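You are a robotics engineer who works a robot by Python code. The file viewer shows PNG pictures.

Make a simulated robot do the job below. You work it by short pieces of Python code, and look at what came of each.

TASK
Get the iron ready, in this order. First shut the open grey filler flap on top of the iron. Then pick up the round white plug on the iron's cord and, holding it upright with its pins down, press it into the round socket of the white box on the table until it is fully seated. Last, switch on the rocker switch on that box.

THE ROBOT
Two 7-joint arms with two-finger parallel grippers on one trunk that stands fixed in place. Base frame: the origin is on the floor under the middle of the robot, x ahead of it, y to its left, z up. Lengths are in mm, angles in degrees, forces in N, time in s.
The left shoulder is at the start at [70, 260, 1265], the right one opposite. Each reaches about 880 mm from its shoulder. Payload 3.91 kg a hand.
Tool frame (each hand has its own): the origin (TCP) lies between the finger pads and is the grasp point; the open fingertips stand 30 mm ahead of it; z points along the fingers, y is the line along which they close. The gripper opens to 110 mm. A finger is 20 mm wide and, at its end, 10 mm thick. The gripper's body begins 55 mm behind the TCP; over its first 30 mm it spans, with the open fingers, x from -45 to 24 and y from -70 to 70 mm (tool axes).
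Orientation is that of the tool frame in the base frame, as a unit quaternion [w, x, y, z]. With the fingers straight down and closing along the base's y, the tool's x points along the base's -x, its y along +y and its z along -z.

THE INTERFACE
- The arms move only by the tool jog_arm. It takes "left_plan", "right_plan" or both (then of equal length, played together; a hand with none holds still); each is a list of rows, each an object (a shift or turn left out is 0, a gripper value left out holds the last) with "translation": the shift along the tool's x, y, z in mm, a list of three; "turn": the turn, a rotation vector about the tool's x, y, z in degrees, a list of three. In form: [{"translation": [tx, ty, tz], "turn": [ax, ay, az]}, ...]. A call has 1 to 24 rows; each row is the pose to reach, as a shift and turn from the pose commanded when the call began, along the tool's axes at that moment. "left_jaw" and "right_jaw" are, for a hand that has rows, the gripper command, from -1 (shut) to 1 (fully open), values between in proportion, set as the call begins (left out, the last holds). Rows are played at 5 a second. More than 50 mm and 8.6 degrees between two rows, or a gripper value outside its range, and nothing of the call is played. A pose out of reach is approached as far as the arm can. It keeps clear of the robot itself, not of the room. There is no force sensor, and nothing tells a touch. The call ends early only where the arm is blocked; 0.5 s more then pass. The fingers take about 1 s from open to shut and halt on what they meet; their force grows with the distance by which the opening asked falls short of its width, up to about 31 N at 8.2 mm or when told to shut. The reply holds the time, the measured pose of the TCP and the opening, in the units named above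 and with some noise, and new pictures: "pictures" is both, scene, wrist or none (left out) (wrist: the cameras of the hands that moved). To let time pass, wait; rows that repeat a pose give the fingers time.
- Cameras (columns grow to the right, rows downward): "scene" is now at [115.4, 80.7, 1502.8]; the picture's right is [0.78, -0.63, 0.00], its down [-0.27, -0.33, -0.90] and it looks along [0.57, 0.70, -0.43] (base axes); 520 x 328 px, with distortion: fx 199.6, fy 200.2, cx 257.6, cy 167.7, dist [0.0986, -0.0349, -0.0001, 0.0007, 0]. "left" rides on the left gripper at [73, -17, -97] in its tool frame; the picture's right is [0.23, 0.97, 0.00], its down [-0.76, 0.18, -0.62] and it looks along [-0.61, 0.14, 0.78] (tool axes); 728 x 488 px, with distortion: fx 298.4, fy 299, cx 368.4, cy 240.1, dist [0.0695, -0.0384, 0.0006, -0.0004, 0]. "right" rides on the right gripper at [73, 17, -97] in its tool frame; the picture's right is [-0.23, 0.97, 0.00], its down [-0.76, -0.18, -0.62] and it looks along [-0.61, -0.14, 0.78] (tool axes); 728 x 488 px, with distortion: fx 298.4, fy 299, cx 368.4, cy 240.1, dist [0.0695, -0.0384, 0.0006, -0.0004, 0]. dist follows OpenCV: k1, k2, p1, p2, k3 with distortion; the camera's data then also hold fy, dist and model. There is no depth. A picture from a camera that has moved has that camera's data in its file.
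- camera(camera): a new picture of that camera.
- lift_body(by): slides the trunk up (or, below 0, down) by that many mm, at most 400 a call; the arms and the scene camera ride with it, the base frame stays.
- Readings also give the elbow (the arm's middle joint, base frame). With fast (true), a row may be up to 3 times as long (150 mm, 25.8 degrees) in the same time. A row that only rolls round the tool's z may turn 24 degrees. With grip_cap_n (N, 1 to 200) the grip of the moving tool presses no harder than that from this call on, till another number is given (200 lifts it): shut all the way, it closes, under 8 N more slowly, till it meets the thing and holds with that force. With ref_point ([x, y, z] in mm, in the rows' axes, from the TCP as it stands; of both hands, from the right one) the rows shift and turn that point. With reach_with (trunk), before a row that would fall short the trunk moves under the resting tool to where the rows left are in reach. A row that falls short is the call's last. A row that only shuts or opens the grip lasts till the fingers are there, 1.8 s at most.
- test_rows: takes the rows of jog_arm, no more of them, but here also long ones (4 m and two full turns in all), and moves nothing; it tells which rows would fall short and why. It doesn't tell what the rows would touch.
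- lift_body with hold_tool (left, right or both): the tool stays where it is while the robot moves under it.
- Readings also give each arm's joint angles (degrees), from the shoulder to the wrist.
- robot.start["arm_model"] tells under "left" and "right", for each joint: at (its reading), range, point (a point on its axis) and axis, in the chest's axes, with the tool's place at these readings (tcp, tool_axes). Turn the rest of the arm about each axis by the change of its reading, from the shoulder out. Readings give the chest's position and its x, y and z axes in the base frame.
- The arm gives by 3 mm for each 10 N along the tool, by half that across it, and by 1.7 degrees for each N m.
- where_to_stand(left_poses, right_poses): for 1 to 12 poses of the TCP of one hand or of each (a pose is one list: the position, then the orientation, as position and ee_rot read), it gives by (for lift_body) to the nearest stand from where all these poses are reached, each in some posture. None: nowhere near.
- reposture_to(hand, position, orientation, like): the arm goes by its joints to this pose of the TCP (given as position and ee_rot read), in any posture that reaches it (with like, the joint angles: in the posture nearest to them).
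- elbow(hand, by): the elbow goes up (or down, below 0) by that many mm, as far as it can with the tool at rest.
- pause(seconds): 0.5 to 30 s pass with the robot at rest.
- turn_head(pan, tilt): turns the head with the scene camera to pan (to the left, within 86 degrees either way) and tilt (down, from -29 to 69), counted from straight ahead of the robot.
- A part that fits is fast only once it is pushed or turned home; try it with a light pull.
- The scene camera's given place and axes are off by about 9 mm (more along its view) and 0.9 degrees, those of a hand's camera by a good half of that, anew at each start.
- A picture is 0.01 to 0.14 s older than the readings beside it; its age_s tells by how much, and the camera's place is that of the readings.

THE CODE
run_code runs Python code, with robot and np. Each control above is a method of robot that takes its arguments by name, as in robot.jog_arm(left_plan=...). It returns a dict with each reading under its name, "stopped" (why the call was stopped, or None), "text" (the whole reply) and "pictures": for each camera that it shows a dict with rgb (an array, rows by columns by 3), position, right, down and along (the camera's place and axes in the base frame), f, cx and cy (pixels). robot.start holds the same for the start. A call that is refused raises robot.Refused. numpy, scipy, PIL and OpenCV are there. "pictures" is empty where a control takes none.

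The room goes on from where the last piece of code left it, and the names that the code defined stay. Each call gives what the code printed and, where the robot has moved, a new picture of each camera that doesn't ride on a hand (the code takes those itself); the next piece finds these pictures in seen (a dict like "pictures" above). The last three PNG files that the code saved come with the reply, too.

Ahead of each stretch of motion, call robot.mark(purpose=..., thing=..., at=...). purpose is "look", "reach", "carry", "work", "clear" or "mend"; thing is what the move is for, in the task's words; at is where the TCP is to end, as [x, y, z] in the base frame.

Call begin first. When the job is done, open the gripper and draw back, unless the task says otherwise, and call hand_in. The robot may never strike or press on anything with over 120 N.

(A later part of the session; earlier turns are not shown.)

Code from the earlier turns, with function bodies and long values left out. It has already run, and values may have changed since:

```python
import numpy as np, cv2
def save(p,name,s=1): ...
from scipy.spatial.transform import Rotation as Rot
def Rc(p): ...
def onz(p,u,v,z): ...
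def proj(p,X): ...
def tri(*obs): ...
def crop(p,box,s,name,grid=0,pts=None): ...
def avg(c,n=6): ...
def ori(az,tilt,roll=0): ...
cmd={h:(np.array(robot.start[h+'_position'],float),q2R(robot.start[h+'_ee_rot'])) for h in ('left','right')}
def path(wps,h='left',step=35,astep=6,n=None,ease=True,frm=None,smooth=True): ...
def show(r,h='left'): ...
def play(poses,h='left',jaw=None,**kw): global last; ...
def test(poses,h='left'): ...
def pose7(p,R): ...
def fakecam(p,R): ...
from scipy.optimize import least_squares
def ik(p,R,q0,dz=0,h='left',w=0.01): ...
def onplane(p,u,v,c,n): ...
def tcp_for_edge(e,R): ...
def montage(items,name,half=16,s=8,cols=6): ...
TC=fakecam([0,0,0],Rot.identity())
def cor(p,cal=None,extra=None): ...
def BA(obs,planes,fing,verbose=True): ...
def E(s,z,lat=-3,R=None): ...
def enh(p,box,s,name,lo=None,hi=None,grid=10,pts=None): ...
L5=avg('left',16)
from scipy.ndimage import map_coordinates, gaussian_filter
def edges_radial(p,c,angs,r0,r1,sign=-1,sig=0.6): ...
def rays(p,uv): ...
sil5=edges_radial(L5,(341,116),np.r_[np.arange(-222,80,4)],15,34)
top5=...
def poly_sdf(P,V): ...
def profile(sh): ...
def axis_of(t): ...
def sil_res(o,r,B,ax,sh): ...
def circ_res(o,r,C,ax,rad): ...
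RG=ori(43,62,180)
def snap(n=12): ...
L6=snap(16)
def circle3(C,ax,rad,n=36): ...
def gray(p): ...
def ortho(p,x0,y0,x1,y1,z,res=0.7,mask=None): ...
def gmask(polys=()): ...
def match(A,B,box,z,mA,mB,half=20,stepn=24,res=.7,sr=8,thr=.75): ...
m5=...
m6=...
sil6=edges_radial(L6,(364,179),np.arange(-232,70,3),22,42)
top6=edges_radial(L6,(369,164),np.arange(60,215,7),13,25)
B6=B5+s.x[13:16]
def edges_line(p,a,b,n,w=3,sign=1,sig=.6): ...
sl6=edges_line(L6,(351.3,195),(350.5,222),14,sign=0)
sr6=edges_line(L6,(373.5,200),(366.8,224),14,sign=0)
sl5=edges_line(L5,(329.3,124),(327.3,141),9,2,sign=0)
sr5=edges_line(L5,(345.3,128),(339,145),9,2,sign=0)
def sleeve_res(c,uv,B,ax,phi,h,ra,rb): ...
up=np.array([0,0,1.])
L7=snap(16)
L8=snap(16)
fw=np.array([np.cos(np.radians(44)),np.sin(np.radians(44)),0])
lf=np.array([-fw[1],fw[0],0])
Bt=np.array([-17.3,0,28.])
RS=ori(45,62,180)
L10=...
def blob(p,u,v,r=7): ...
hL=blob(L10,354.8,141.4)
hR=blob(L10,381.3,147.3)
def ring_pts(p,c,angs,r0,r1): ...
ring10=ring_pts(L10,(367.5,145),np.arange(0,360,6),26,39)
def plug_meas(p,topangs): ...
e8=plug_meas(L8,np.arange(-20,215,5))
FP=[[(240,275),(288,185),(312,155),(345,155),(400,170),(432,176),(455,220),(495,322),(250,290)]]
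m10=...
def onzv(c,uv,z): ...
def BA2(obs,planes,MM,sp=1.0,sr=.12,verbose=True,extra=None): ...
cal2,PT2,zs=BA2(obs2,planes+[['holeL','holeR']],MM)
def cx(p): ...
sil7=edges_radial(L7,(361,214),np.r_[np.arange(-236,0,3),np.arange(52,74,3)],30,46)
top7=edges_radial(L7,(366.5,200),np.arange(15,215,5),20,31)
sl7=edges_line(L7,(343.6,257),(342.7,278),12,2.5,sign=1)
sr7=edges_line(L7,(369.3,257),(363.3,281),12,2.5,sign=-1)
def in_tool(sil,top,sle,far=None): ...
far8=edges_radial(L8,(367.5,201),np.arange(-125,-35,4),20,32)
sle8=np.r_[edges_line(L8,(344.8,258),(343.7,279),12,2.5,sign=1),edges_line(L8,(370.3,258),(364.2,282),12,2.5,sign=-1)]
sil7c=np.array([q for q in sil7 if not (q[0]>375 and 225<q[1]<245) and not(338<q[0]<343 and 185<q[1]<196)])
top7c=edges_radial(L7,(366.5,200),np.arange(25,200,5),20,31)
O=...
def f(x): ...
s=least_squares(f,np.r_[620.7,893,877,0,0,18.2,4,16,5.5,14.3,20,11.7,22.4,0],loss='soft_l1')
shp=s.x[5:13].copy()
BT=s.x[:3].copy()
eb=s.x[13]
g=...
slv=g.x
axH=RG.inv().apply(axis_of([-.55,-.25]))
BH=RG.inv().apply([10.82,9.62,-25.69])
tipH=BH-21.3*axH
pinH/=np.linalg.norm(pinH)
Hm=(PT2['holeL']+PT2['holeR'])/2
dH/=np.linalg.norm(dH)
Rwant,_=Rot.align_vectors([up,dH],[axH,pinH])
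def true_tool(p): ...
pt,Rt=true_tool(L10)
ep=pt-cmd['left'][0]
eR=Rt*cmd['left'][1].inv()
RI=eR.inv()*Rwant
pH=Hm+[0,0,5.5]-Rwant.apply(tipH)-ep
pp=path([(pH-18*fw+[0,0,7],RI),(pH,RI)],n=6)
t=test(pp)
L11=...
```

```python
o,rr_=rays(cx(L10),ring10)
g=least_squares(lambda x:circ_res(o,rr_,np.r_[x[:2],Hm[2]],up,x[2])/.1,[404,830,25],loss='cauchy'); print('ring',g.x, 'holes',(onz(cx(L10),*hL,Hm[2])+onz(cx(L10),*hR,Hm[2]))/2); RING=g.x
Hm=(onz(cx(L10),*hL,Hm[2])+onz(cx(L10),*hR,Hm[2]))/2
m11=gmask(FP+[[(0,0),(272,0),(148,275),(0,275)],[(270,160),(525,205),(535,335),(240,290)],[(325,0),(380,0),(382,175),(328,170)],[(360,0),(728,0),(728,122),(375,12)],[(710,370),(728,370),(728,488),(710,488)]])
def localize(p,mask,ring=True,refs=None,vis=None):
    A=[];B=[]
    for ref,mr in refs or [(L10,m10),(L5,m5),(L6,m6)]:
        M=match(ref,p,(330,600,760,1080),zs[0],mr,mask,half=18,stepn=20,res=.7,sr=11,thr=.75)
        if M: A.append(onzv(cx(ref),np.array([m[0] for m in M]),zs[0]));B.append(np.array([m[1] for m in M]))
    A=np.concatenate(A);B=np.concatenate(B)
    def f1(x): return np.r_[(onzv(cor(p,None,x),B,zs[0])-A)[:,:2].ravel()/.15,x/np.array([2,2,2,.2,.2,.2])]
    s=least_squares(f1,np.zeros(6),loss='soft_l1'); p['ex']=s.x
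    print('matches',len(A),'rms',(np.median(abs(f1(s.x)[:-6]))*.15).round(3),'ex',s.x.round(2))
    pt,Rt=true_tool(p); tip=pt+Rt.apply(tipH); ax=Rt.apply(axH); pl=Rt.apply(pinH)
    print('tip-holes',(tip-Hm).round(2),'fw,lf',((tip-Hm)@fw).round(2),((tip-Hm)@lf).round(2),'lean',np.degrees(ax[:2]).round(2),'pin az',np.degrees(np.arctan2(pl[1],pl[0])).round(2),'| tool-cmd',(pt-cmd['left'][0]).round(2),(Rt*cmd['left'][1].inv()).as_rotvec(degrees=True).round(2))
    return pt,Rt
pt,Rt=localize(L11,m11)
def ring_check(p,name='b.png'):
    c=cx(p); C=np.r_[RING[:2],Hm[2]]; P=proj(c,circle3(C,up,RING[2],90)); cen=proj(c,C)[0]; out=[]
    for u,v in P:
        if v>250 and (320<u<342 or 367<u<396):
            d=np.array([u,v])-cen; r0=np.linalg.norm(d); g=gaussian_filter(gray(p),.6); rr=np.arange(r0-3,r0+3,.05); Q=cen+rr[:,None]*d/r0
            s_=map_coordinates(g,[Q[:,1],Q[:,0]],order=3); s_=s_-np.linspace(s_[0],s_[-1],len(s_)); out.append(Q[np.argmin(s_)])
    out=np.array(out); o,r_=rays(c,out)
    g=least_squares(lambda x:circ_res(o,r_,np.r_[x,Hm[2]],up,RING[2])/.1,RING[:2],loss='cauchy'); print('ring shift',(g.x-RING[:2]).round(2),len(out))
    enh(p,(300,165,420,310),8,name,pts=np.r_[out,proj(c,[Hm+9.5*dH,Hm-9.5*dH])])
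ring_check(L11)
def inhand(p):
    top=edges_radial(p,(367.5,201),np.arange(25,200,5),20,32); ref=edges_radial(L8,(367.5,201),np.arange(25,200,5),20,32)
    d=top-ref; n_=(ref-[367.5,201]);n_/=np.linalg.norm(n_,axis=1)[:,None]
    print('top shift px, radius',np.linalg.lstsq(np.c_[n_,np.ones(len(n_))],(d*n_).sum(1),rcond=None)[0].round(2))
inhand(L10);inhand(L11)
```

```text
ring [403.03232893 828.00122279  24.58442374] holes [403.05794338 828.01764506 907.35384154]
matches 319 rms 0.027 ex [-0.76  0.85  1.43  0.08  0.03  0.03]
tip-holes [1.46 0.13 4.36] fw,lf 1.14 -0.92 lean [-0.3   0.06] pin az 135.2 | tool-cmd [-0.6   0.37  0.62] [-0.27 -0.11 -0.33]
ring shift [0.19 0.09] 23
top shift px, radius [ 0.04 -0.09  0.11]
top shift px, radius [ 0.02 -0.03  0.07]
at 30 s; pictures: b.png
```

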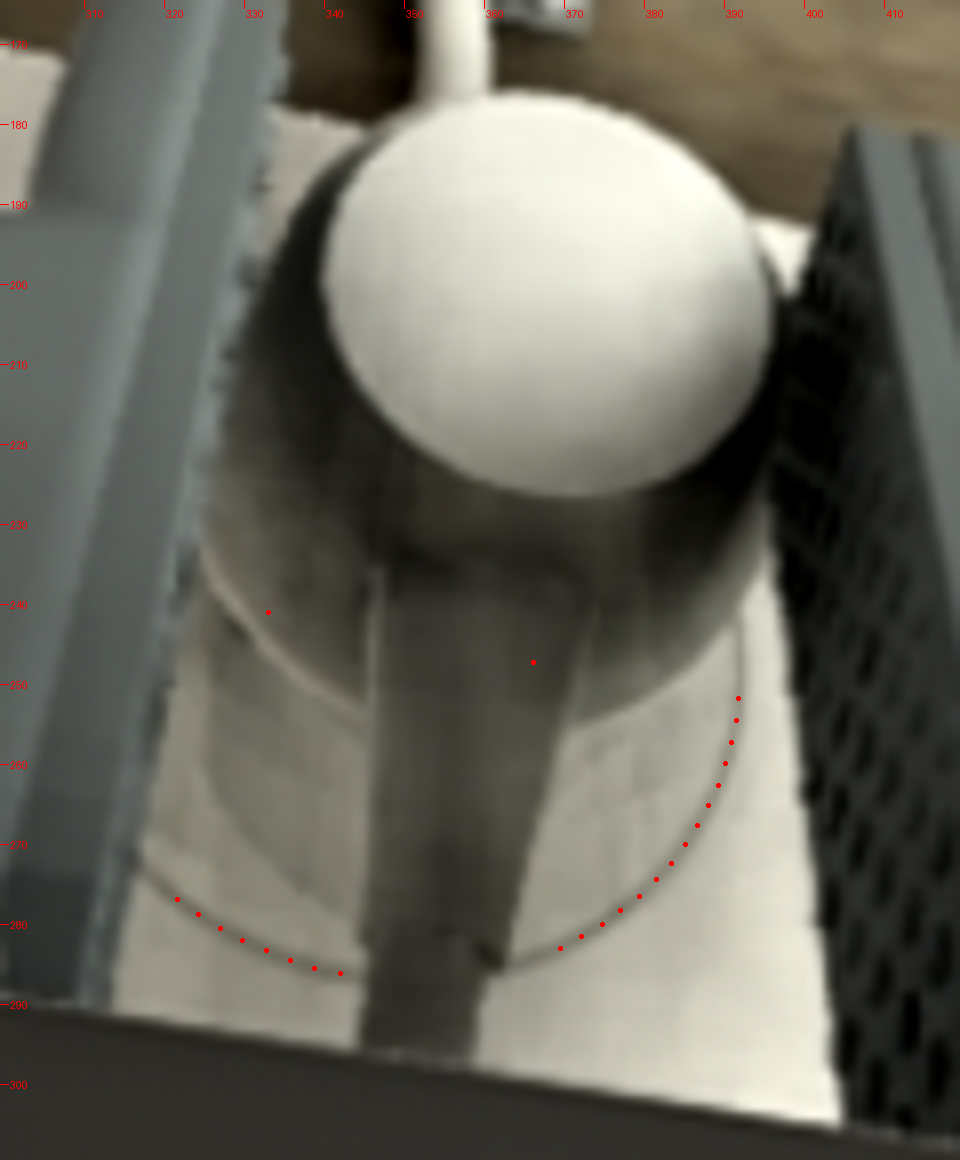

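```python
Hm=Hm+[.3,.2,-.4]; RING[:2]+=[.3,.2]
def cmd_for(tip_target,pt,Rt,Rw=None):
    Rw=Rw or Rwant
    ep=pt-cmd['left'][0]; eR=Rt*cmd['left'][1].inv()
    return np.array(tip_target)-Rw.apply(tipH)-ep, eR.inv()*Rw
p1_,RI=cmd_for(Hm,pt,Rt)
pp=[(p1_+[0,0,z],RI) for z in (3,1.5,0,-2,-4)]
robot.mark(purpose='work',thing='round white plug into the socket',at=[float(x) for x in p1_+[0,0,-21]])
r=play(pp)
L12=snap(10); pt,Rt=localize(L12,m11); inhand(L12); ring_check(L12)
```

```text
t 31.1 stopped None pos [393.2 817.6 951.9] err [-0.7 -0.2  2.4] rot err [-0.   0.  -0.1] grip 31.1
  joints [60.5, 108.9, -64.6, 100.9, -35.5, -30.0, -60.1] elbow [-5.9, 626.3, 1104.2] chest [-0.5, -0.1, 1044.5]
cam pos sd [0. 0. 0.] tool [393.07 818.8  951.86] err [-0.83  0.99  2.39] [-0.17 -0.08  0.01]
matches 285 rms 0.027 ex [ 0.59  0.84  0.73  0.07 -0.06  0.1 ]
tip-holes [-0.02  0.17 -3.02] fw,lf 0.1 0.14 lean [ 0.05 -0.23] pin az 135.69 | tool-cmd [-0.53  0.3   1.57] [-0.04 -0.06 -0.04]
top shift px, radius [ 0.01  0.07 -0.01]
ring shift [-0.04 -0.09] 21
at 31 s; pictures: scene, b.png
```

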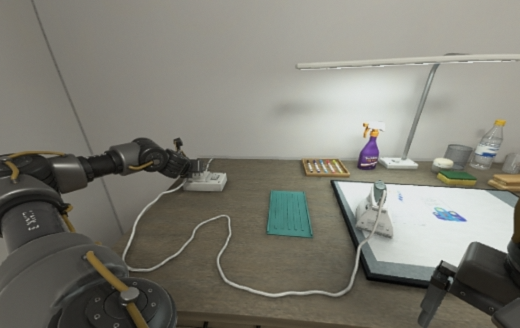

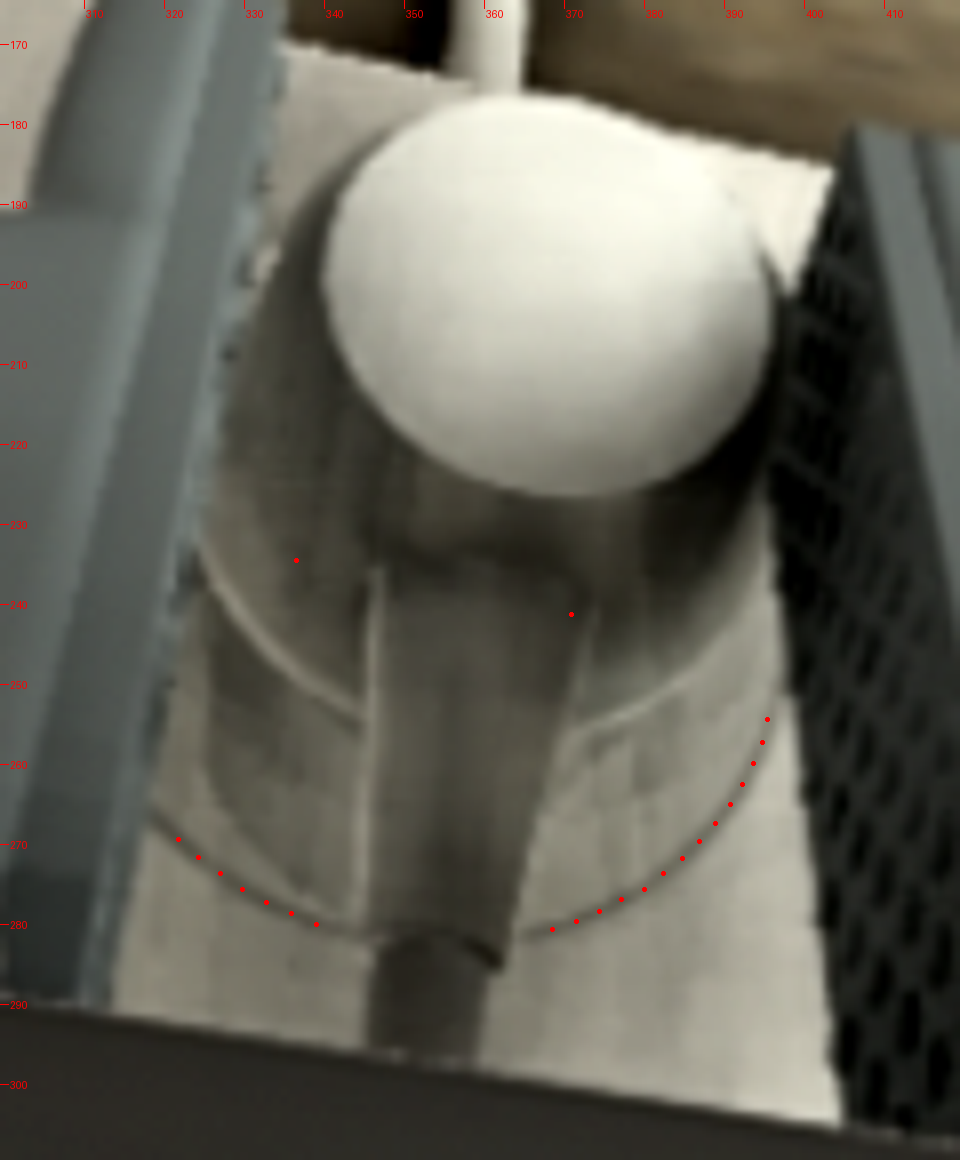

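```python
pp=[(p1_+[0,0,z],RI) for z in (-6,-8.5,-11,-13)]
r=play(pp)
L13=snap(10); pt,Rt=localize(L13,m11); inhand(L13); ring_check(L13)
```

```text
t 32.2 stopped None pos [392.  817.6 946.5] err [-1.9 -0.2  6. ] rot err [ 0.3 -0.6  0. ] grip 31.1
  joints [60.3, 109.1, -66.3, 101.2, -32.9, -30.5, -60.3] elbow [-8.2, 626.8, 1105.6] chest [-1.5, -1.4, 1044.8]
cam pos sd [0. 0. 0.] tool [392.04 817.82 945.24] err [-1.86  0.02  4.77] [ 0.22 -0.58 -0.01]
matches 278 rms 0.032 ex [ 1.01 -0.71 -0.8  -0.02 -0.06  0.06]
tip-holes [-0.25 -0.05 -7.52] fw,lf -0.21 0.13 lean [-0.4  -0.52] pin az 135.69 | tool-cmd [-1.13 -0.16  5.93] [ 0.25 -0.51 -0.05]
top shift px, radius [ 0.01  0.08 -0.02]
ring shift [-0.05 -0.09] 21
at 32 s; pictures: scene, b.png
```

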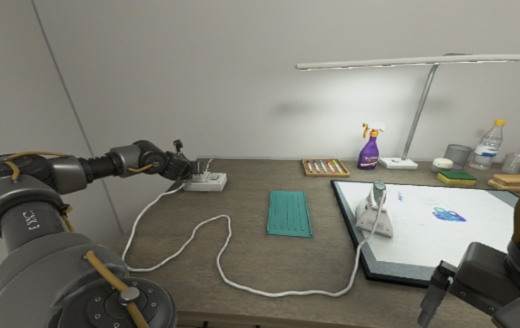

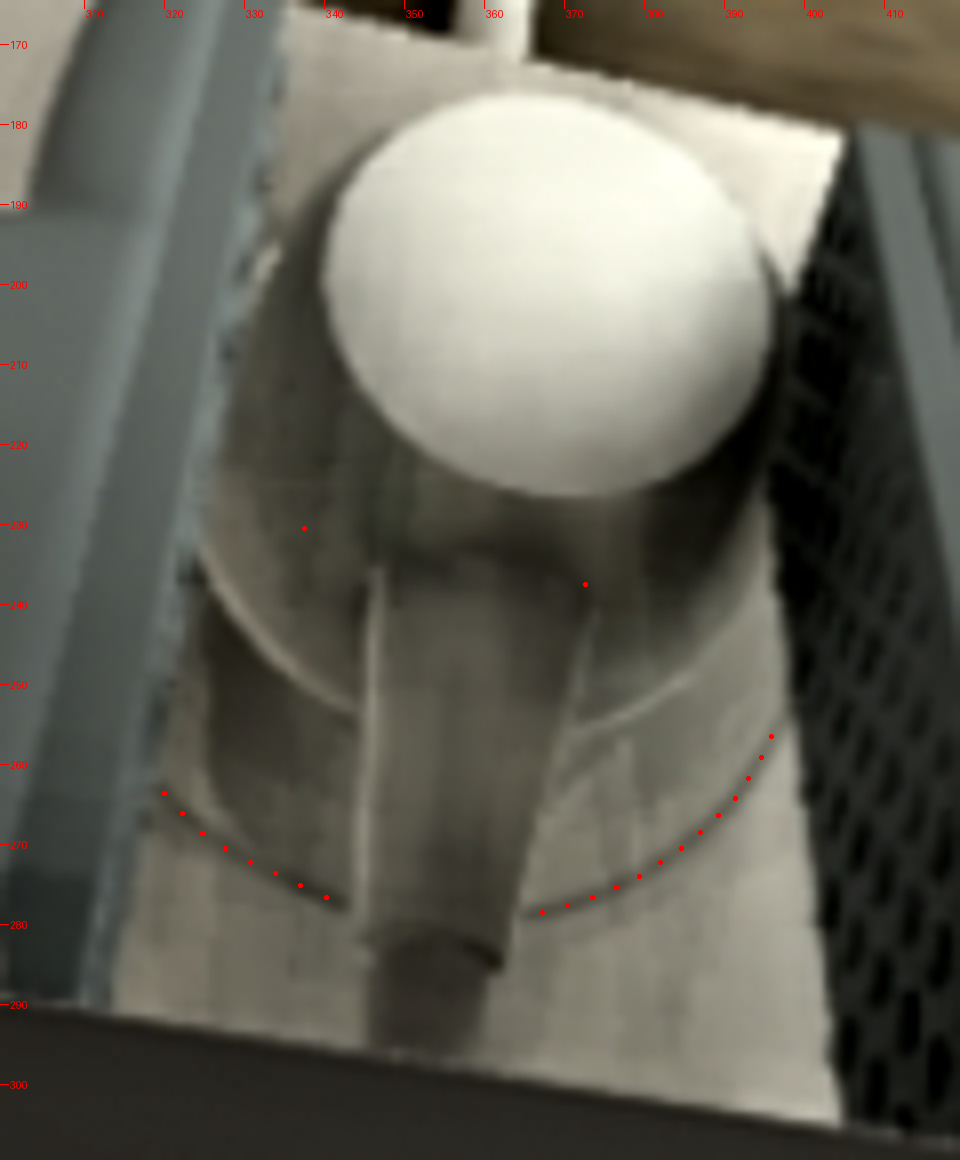

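```python
p2_,RI2=cmd_for(Hm+[0,0,-7.5],pt,Rt); print(p2_-cmd['left'][0])
pp=[(p2_+[0,0,z],RI2) for z in (-2,-4,-6,-7)]
r=play(pp)
L14=snap(10); pt,Rt=localize(L14,m11); inhand(L14); ring_check(L14)
```

```text
[0.52434914 0.53056803 0.18622787]
t 33.0 stopped None pos [393.2 817.7 940.5] err [-1.2 -0.6  6.8] rot err [ 0.6 -0.7 -0.2] grip 31.1
  joints [60.0, 108.9, -66.9, 100.8, -32.3, -29.8, -60.7] elbow [-5.1, 626.4, 1104.7] chest [-1.6, -1.4, 1044.8]
cam pos sd [0. 0. 0.] tool [391.21 818.01 940.74] err [-3.21 -0.32  7.08] [ 0.45 -0.4  -0.16]
matches 238 rms 0.034 ex [ 1.24 -1.03  0.89 -0.06  0.06  0.01]
tip-holes [ -0.29  -0.03 -13.56] fw,lf -0.23 0.18 lean [ 0.11 -0.13] pin az 135.25 | tool-cmd [-1.36 -0.26  6.86] [ 0.37 -0.4  -0.2 ]
top shift px, radius [ 0.01  0.1  -0.02]
ring shift [-0.07 -0.06] 17
at 33 s; pictures: scene, b.png
```

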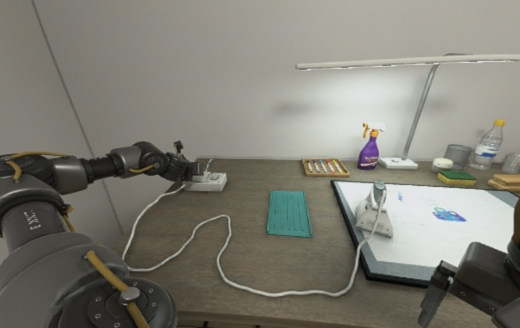

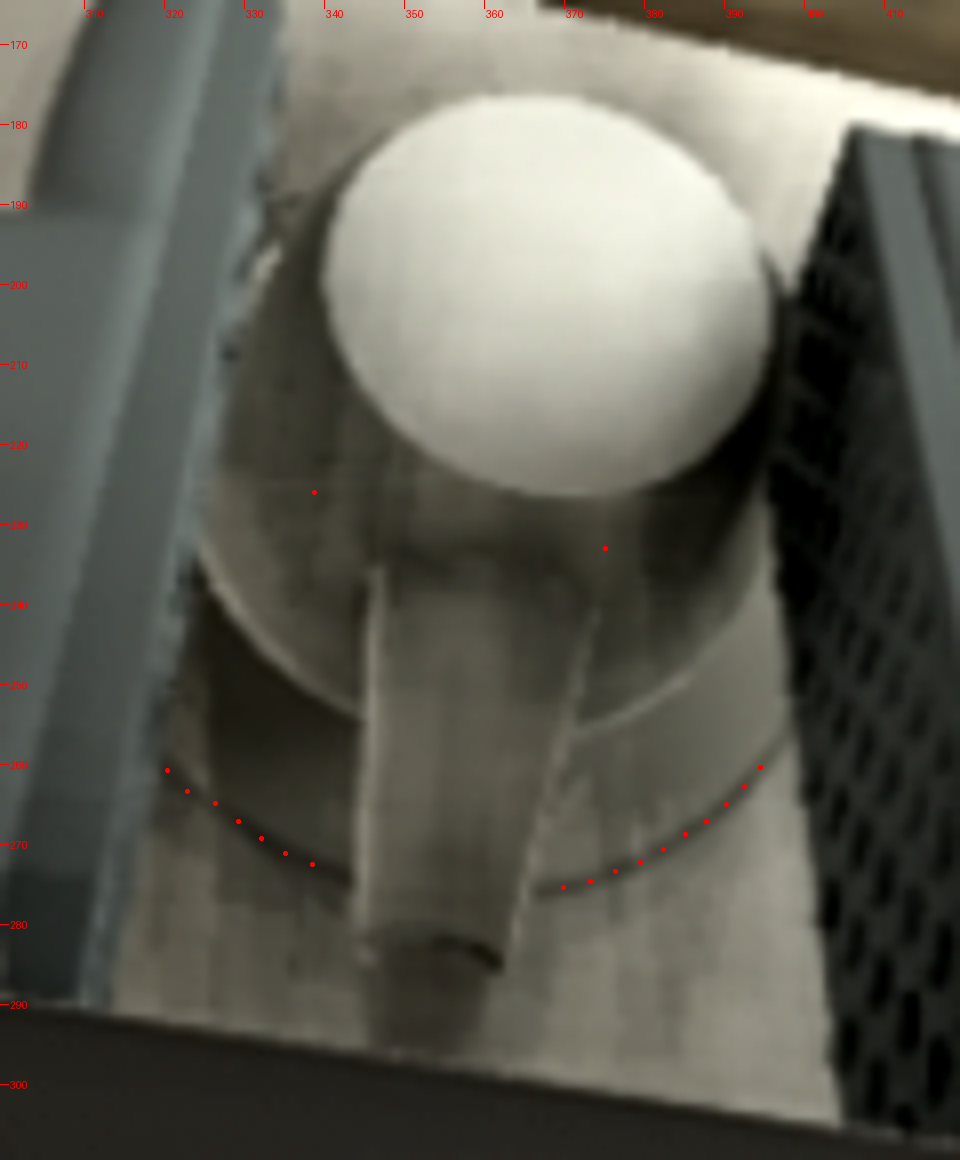

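```python
pp=[(p2_+[0.15,0.1,z],RI2) for z in (-9.5,-12,-14.5,-16.5,-17.5)]
r=play(pp)
L15=snap(10); pt,Rt=localize(L15,m11); inhand(L15); ring_check(L15)
S15=avg('scene',10); S15['cam']='scene'; crop(S15,(165,145,235,200),14,'a.png',10)
```

```text
t 34.5 stopped None pos [392.8 817.3 935.1] err [-1.8 -1.1 11.9] rot err [ 0.8 -0.9  0. ] grip 31.4
  joints [59.6, 108.9, -68.6, 100.9, -29.7, -30.3, -61.0] elbow [-7.4, 626.8, 1103.2] chest [0.1, -2.2, 1045.5]
cam pos sd [0. 0. 0.] tool [392.09 818.71 934.77] err [-2.48  0.28 11.61] [ 0.7  -0.91 -0.14]
matches 230 rms 0.029 ex [ 0.94  0.73  0.65  0.03 -0.02  0.03]
tip-holes [ -0.23   0.   -19.82] fw,lf -0.16 0.17 lean [-0.4 -0.5] pin az 135.3 | tool-cmd [-1.86 -0.65 10.95] [ 0.75 -0.91 -0.15]
top shift px, radius [ 0.01  0.09 -0.02]
ring shift [-0.24 -0.02] 16
at 35 s; pictures: scene, b.png, a.png
```

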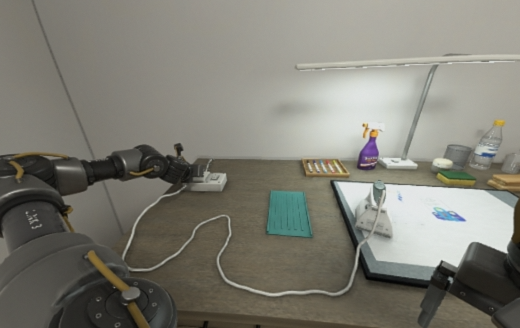

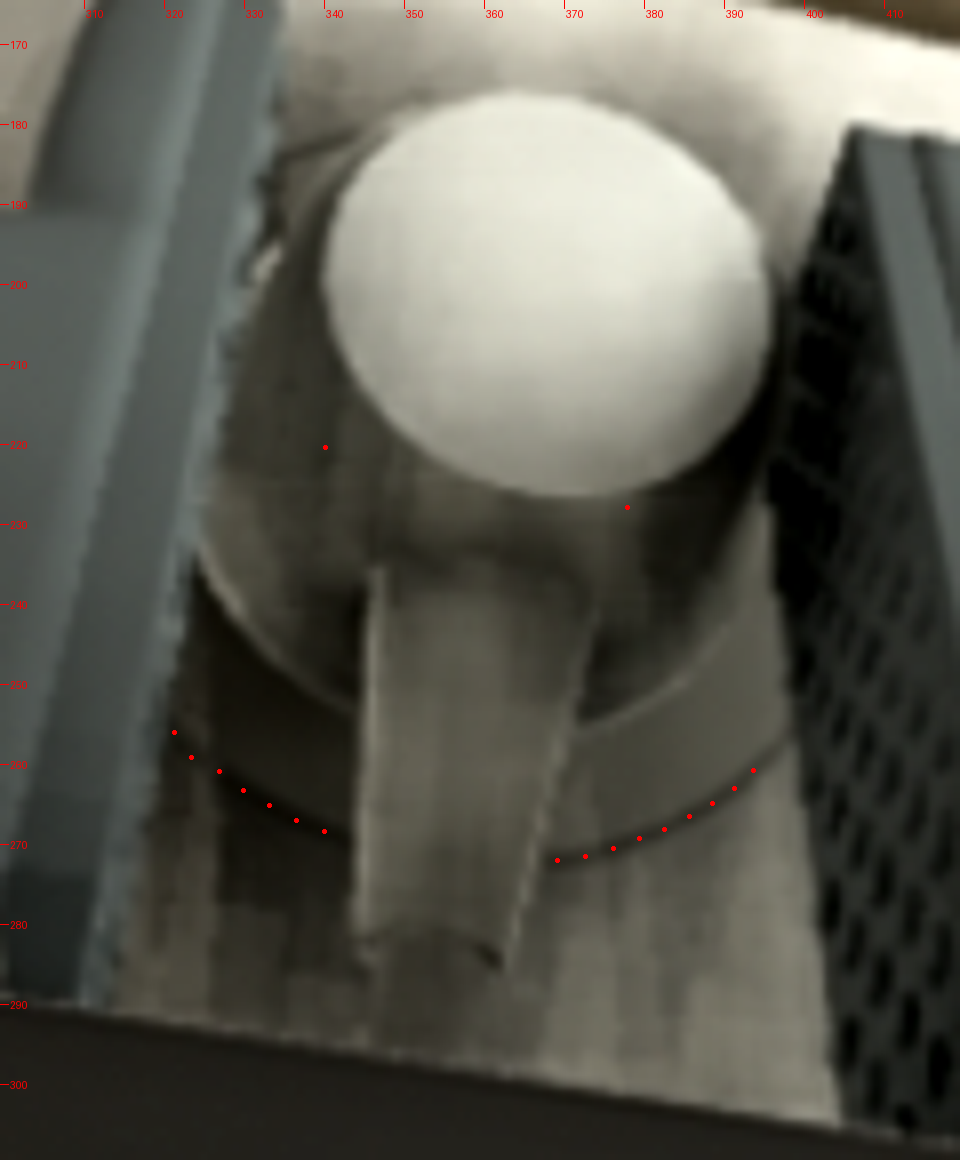

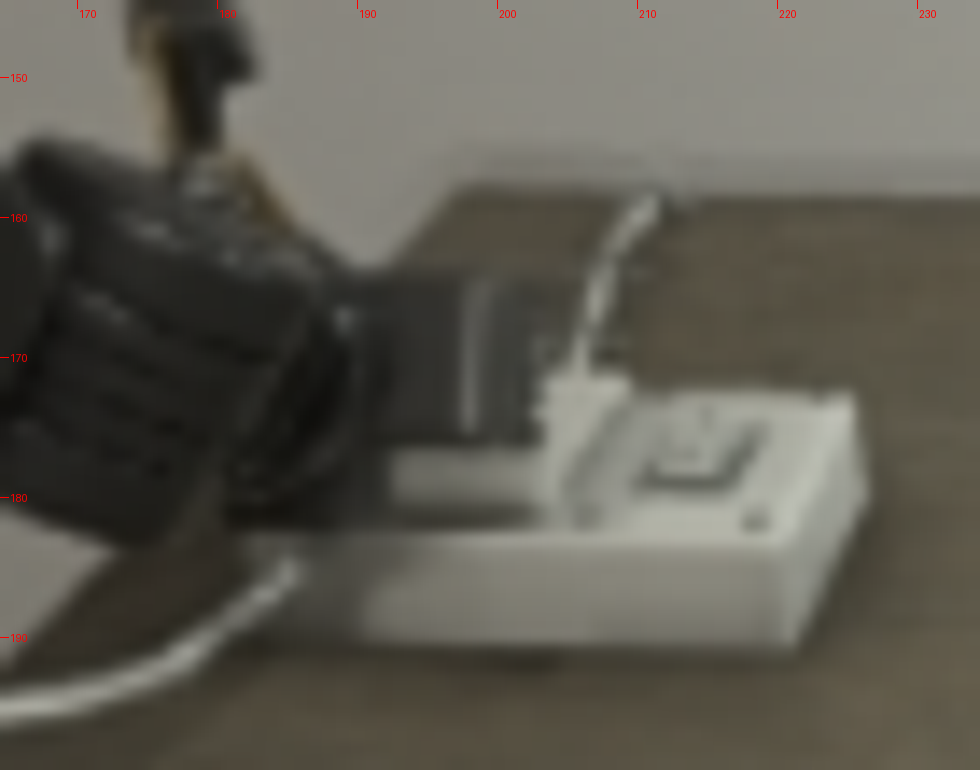

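```python
p3_,RI3=cmd_for(Hm+[0,0,-19.82],pt,Rt); print(p3_-cmd['left'][0])
r=play([(p3_+[0,0,-1.5],RI3),(p3_+[0,0,-2.7],RI3)])
L16=snap(10); pt,Rt=localize(L16,m11); inhand(L16); ring_check(L16)
```

```text
[0.58227785 0.38728229 0.15795407]
t 35.5 stopped None pos [392.8 817.5 935.1] err [-2.4 -1.3 14.5] rot err [ 0.9 -1.3 -0. ] grip 31.4
  joints [60.0, 108.7, -67.7, 100.5, -31.3, -29.8, -60.6] elbow [-4.5, 627.9, 1099.1] chest [-0.7, -2.7, 1041.4]
cam pos sd [0. 0. 0.] tool [392.16 816.86 933.37] err [-3.   -1.96 12.75] [ 0.8  -1.28 -0.09]
matches 215 rms 0.034 ex [-0.13 -1.45 -0.18  0.02  0.01  0.  ]
tip-holes [ -0.24  -0.04 -19.94] fw,lf -0.21 0.14 lean [-0.38 -0.07] pin az 135.46 | tool-cmd [-2.41 -0.76 13.45] [ 0.82 -1.29 -0.09]
top shift px, radius [-0.02  0.07 -0.05]
ring shift [-0.22 -0.01] 16
at 35 s; pictures: scene, b.png
```

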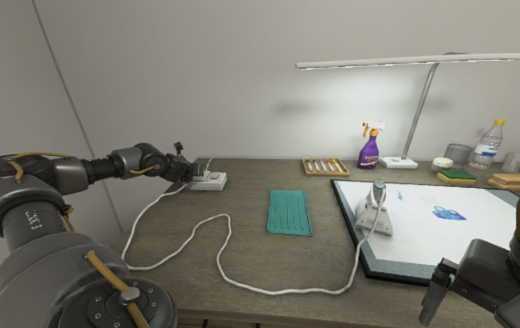

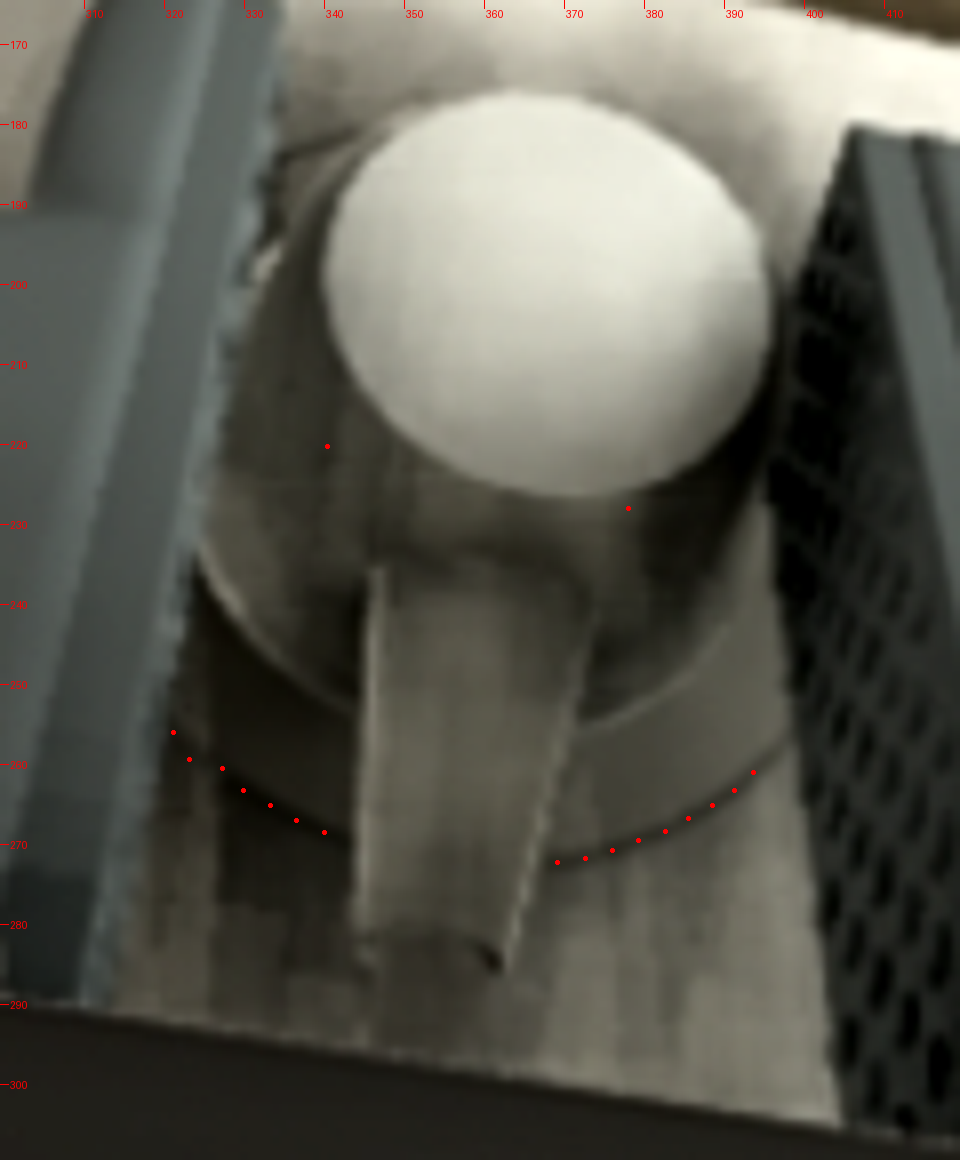

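```python
pN=pt-np.array([-.6,.3,1.0]); RN=Rot.from_rotvec([.15,.05,.15],degrees=True)*Rt
pc,Rc_=cmd['left']
robot.mark(purpose='clear',thing='round white plug',at=[float(x) for x in pN+[0,0,40]-12*fw-12*lf])
r=play(path([(pN,RN)],n=2,ease=False))
pU=pN+[0,0,44]-14*fw-12*lf; RU=ori(45.4,54,180)
pp=[(pN,RN),(pN,RN)]+path([(pN+[0,0,24]-4*fw,ori(45.6,59,180)),(pU,RU)],n=4)
t=test(pp)
if 'every row' in t['text']:
    r=play(pp,jaw=0.1)
    L17=snap(12); S17=avg('scene',10); S17['cam']='scene'
    save(L17,'a.png',2); enh(L17,(280,130,540,310),5,'b.png'); crop(S17,(165,145,235,200),14,'c.png',10)
```

```text
t 36.4 stopped None pos [392.8 817.5 935.1] err [-0.5 -0.3  2. ] rot err [-0.1 -0.  -0.1] grip 31.3
  joints [60.0, 109.1, -67.3, 101.2, -31.7, -30.1, -60.3] elbow [-9.2, 625.7, 1099.7] chest [-1.1, 0.2, 1040.9]
every row is in reach
t 38.5 stopped None pos [391.9 798.6 980.5] err [ 0.3 -0.8  3.4] rot err [-0.1 -0.2 -0.1] grip 60.3
  joints [58.8, 106.8, -48.7, 99.3, -57.0, -24.0, -55.3] elbow [2.4, 631.0, 1102.2] chest [-1.0, 0.2, 1041.0]
cam pos sd [0. 0. 0.] tool [390.56 798.92 979.49] err [-1.06 -0.48  2.42] [-0.29 -0.04  0.02]
at 39 s; pictures: scene, a.png, b.png, c.png
```

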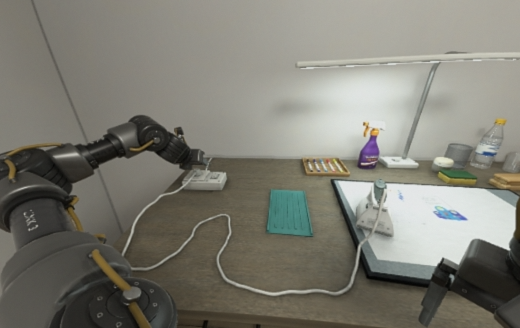

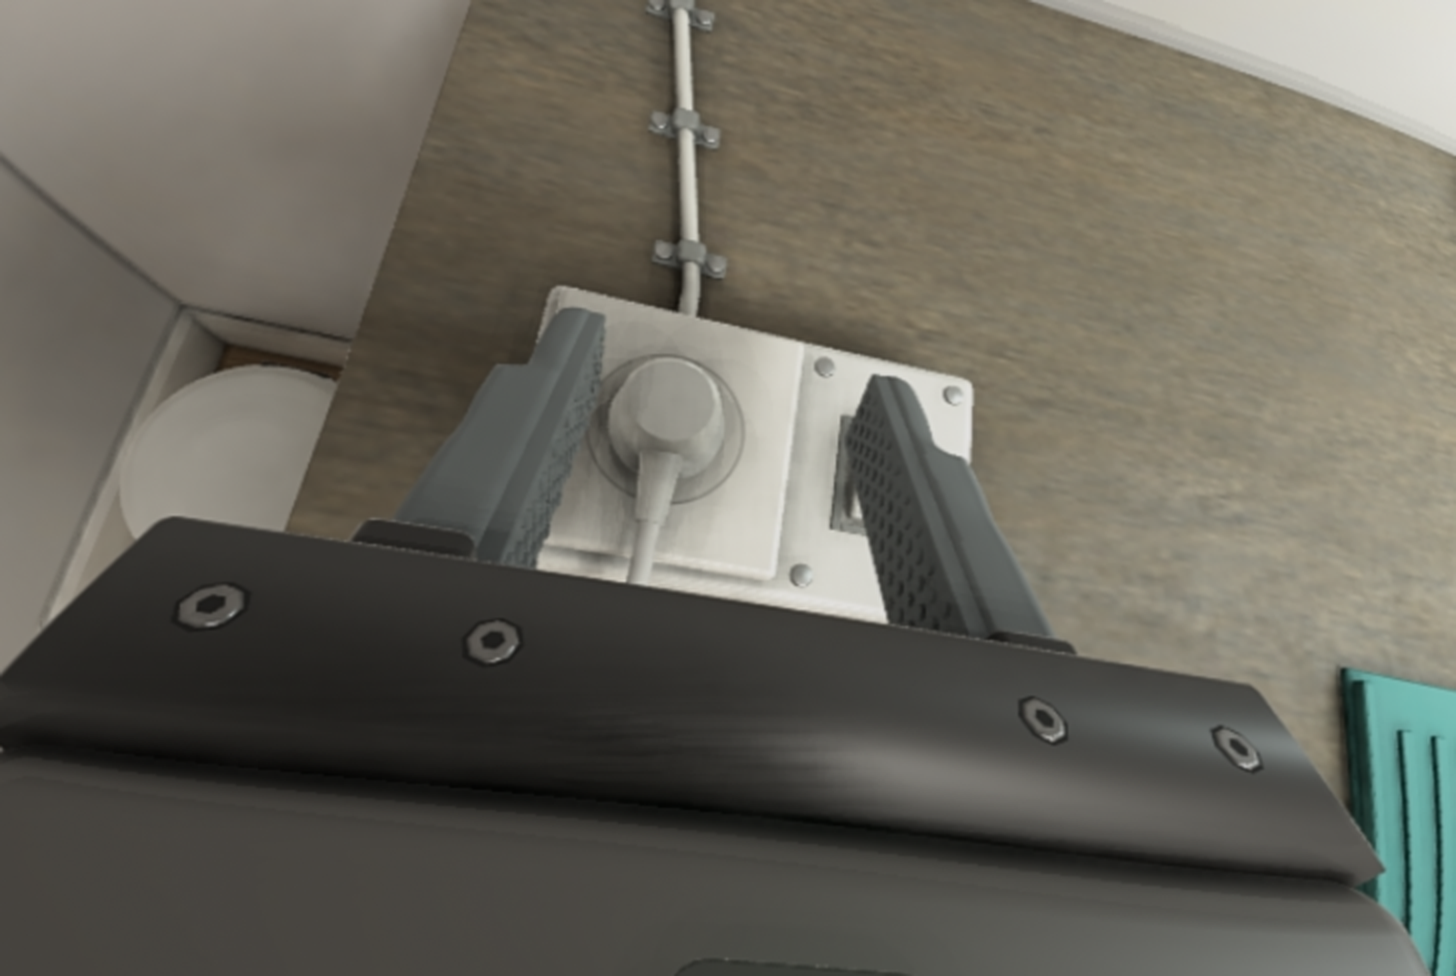

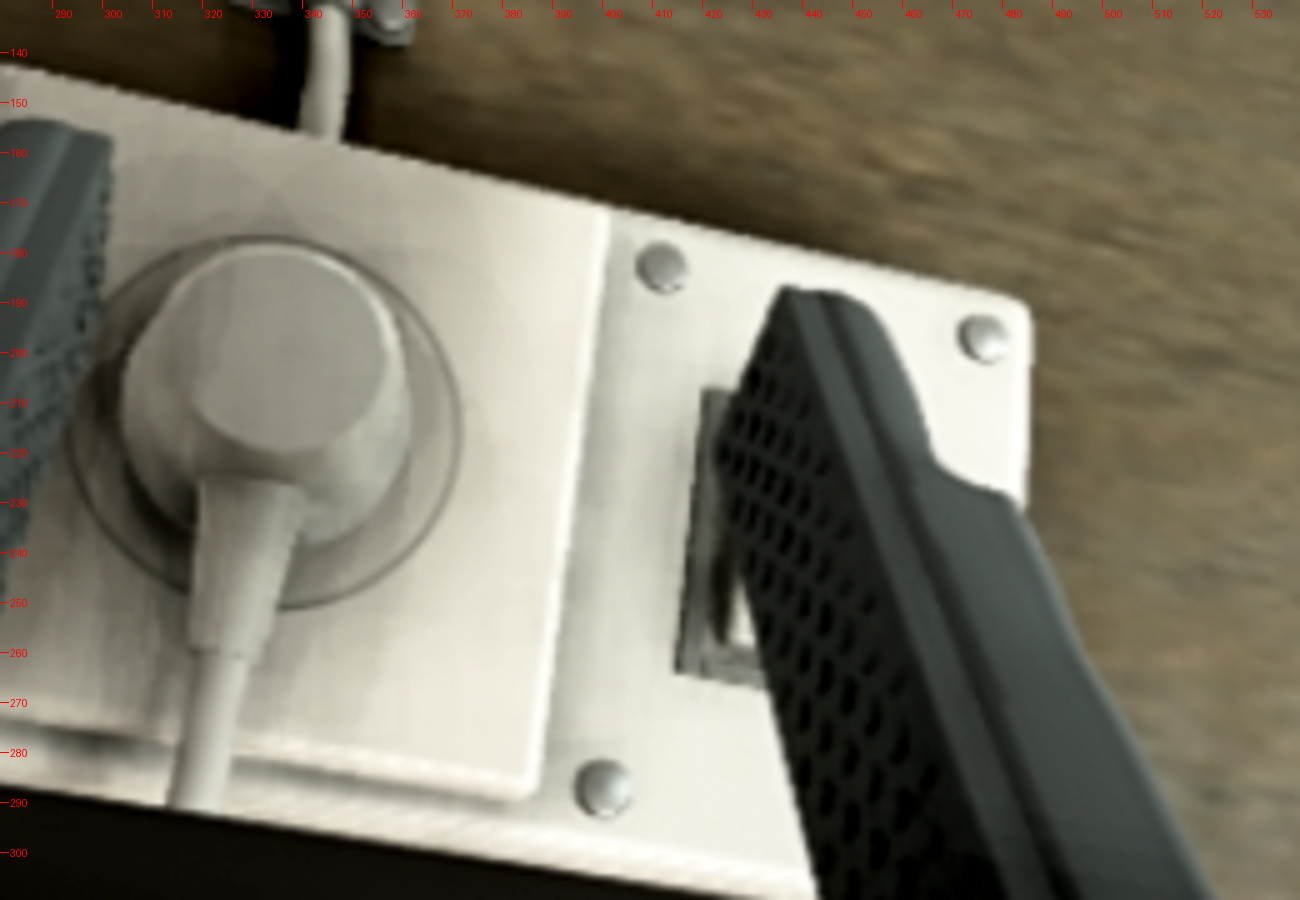

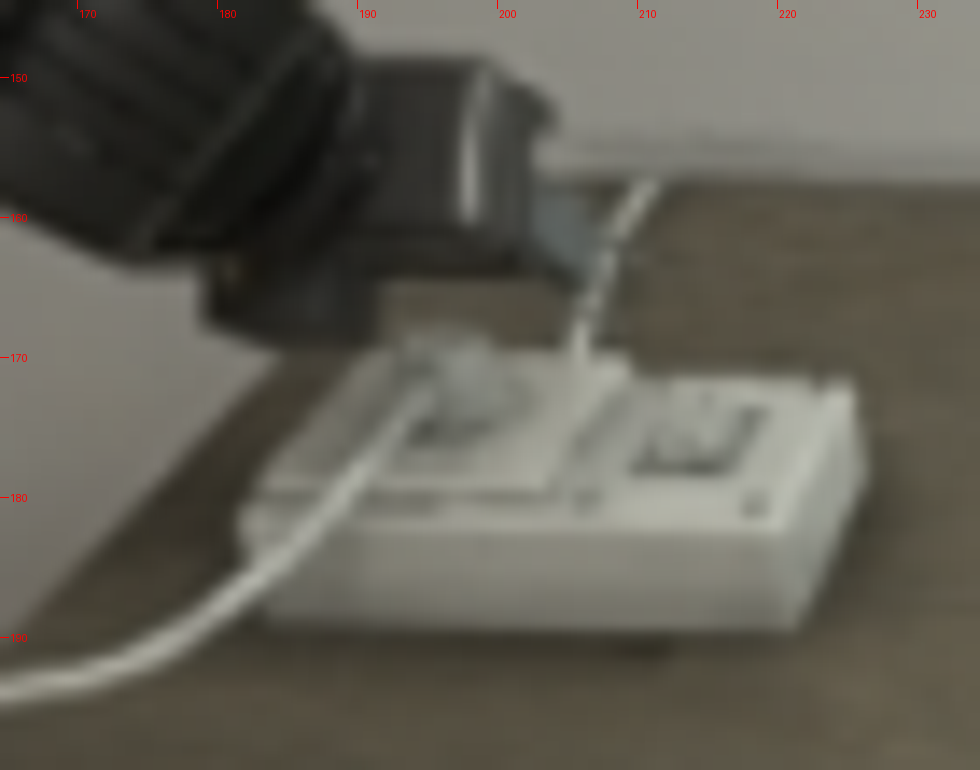

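```python
m17=gmask([[(160,275),(245,175),(275,148),(310,150),(500,180),(550,330)],[(0,0),(245,0),(145,275),(0,275)],[(315,0),(365,0),(370,160),(320,160)],[(495,0),(728,0),(728,85)],[(660,325),(728,325),(728,488),(660,488)],[(265,135),(490,180),(490,200),(265,200)]])
pt17,Rt17=localize(L17,m17)
c17=cx(L17)
ptp,Rtp=true_tool(L16); Bs=ptp+Rtp.apply(BH); print('seated base',Bs)
enh(L17,(285,165,385,270),9,'b.png',pts=proj(c17,np.r_[circle3(Bs,up,shp[0]),circle3(Bs+shp[7]*up,up,shp[6]),circle3(np.r_[RING[:2],Hm[2]],up,RING[2])]))
c10=cx(L10);c11=cx(L11)
Im=tri((c10,467.7,157.6),(c11,473.1,254.9)); print('I',Im)
print('far right corner',tri((c10,479.5,154),(c11,487.3,248)),'near right',tri((c10,476.5,192.5),(c11,484.5,299)))
print('bezel near right',tri((c10,481,201.3),(c11,490,309)),'bezel near left',tri((c10,442.8,193.5),(c17,414.5,264)),'bezel far left',tri((c10,443.3,147.8),(c17,420.5,207)))
print('screws',tri((c10,492,142.5),(c11,502.3,226),(c17,476.3,197.3)),tri((c10,434.3,128.7),(c17,412,183)))
fwS=np.cross(dH,up); print(fwS)
nS=np.cos(np.radians(12))*up-np.sin(np.radians(12))*fwS
cor4=[onplane(c10,u,v,Im[0],nS) for u,v in [(456,149.5),(479.5,154),(452.5,188),(476.5,192.5),(465.6,181.2)]]
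for X in cor4: print(X.round(1),round(float((X-Im[0])@fwS),1),round(float((X-Im[0])@dH),1))
```

```text
matches 355 rms 0.032 ex [ 0.85 -0.06  0.97  0.09 -0.02  0.08]
tip-holes [ -5.76 -24.24  23.24] fw,lf -20.98 -13.44 lean [4.99 5.59] pin az 134.8 | tool-cmd [ 0.   -0.67  1.72] [-0.18 -0.07 -0.03]
seated base [402.97135855 828.14954192 908.30864932]
I (array([462.3, 781.2, 907.1]), [0.1, 0.1])
far right corner (array([474.9, 778.9, 905.6]), [0.1, 0.1]) near right (array([453. , 757. , 900.1]), [0.1, 0.1])
bezel near right (array([453.6, 750. , 896.8]), [0.1, 0.1]) bezel near left (array([431.2, 771.1, 897.9]), [0.0, 0.0]) bezel far left (array([460.7, 800.8, 897.9]), [0.1, 0.1])
screws (array([502.9, 783.2, 897.3]), [0.0, 0.2, 0.2]) (array([467. , 818.5, 897.9]), [0.0, 0.0])
[ 0.70211096  0.71206756 -0.        ]
[458.5 791.  908. ] 4.3 9.6
[472.2 778.2 908.1] 4.9 -9.1
[437.8 769.7 901.7] -25.4 9.4
[451.3 756.8 901.8] -25.1 -9.3
[449.6 768.1 903.2] -18.3 -0.1
at 39 s; pictures: b.png
```

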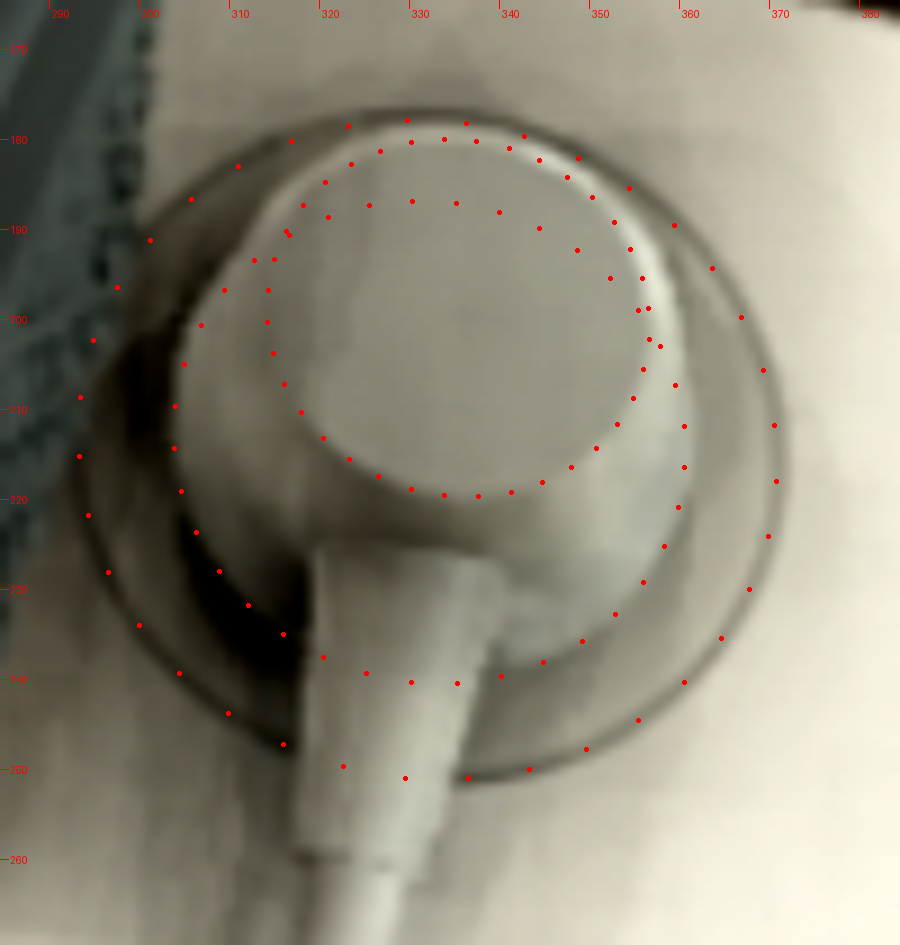

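```python
RW=ori(45.4,38,180); ep=pt17-cmd['left'][0]; Ipt=Im[0]+0.3*fwS
def W(z,back=0): return np.r_[Ipt[:2],z]-back*fwS-RW.apply([-9.5,0,30])-ep
pp=path([(W(944,3)+18*dH,ori(45.4,42,180)),(W(916),RW)],n=7)+[(W(z),RW) for z in (910,906,903,900.5,900.2)]
t=test(pp)
if 'every row' in t['text']:
    robot.mark(purpose='work',thing='rocker switch on the white box',at=[float(x) for x in pp[-1][0]])
    r=play(pp,jaw=-1)
    L18=snap(8); save(L18,'a.png',2); enh(L18,(300,130,450,290),6,'b.png')
    m18=gmask([[(305,290),(335,195),(348,162),(395,168),(435,310)],[(0,0),(200,0),(200,275),(0,275)],[(100,90),(460,150),(460,330),(100,300)]])
    try:
        pt18,Rt18=localize(L18,m18); print('edge',pt18+Rt18.apply([-9.5,0,30]),Ipt)
    except Exception as e: print(e)
```

```text
every row is in reach
t 41.6 stopped None pos [454.9 774.3 935.9] err [0.1 0.  7.9] rot err [ 0.5 -0.6  0.2] grip 0.0
  joints [-4.0, 102.9, 6.7, 84.9, -64.8, -13.4, -48.9] elbow [108.7, 627.9, 1126.9] chest [-0.7, -0.5, 1042.1]
cam pos sd [0. 0. 0.] tool [454.55 775.47 935.  ] err [-0.25  1.21  7.03] [ 0.42 -0.6   0.23]
matches 138 rms 0.033 ex [ 0.67 -0.76 -0.51 -0.16 -0.03  0.06]
tip-holes [ 48.6  -56.77 -20.33] fw,lf -4.48 -74.6 lean [15.37 16.11] pin az 135.07 | tool-cmd [0.44 1.27 7.6 ] [ 0.31 -0.49  0.15]
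edge [463.17788022 783.53637253 906.19261087] [462.51063329 781.41362027 907.1       ]
at 42 s; pictures: scene, a.png, b.png
```

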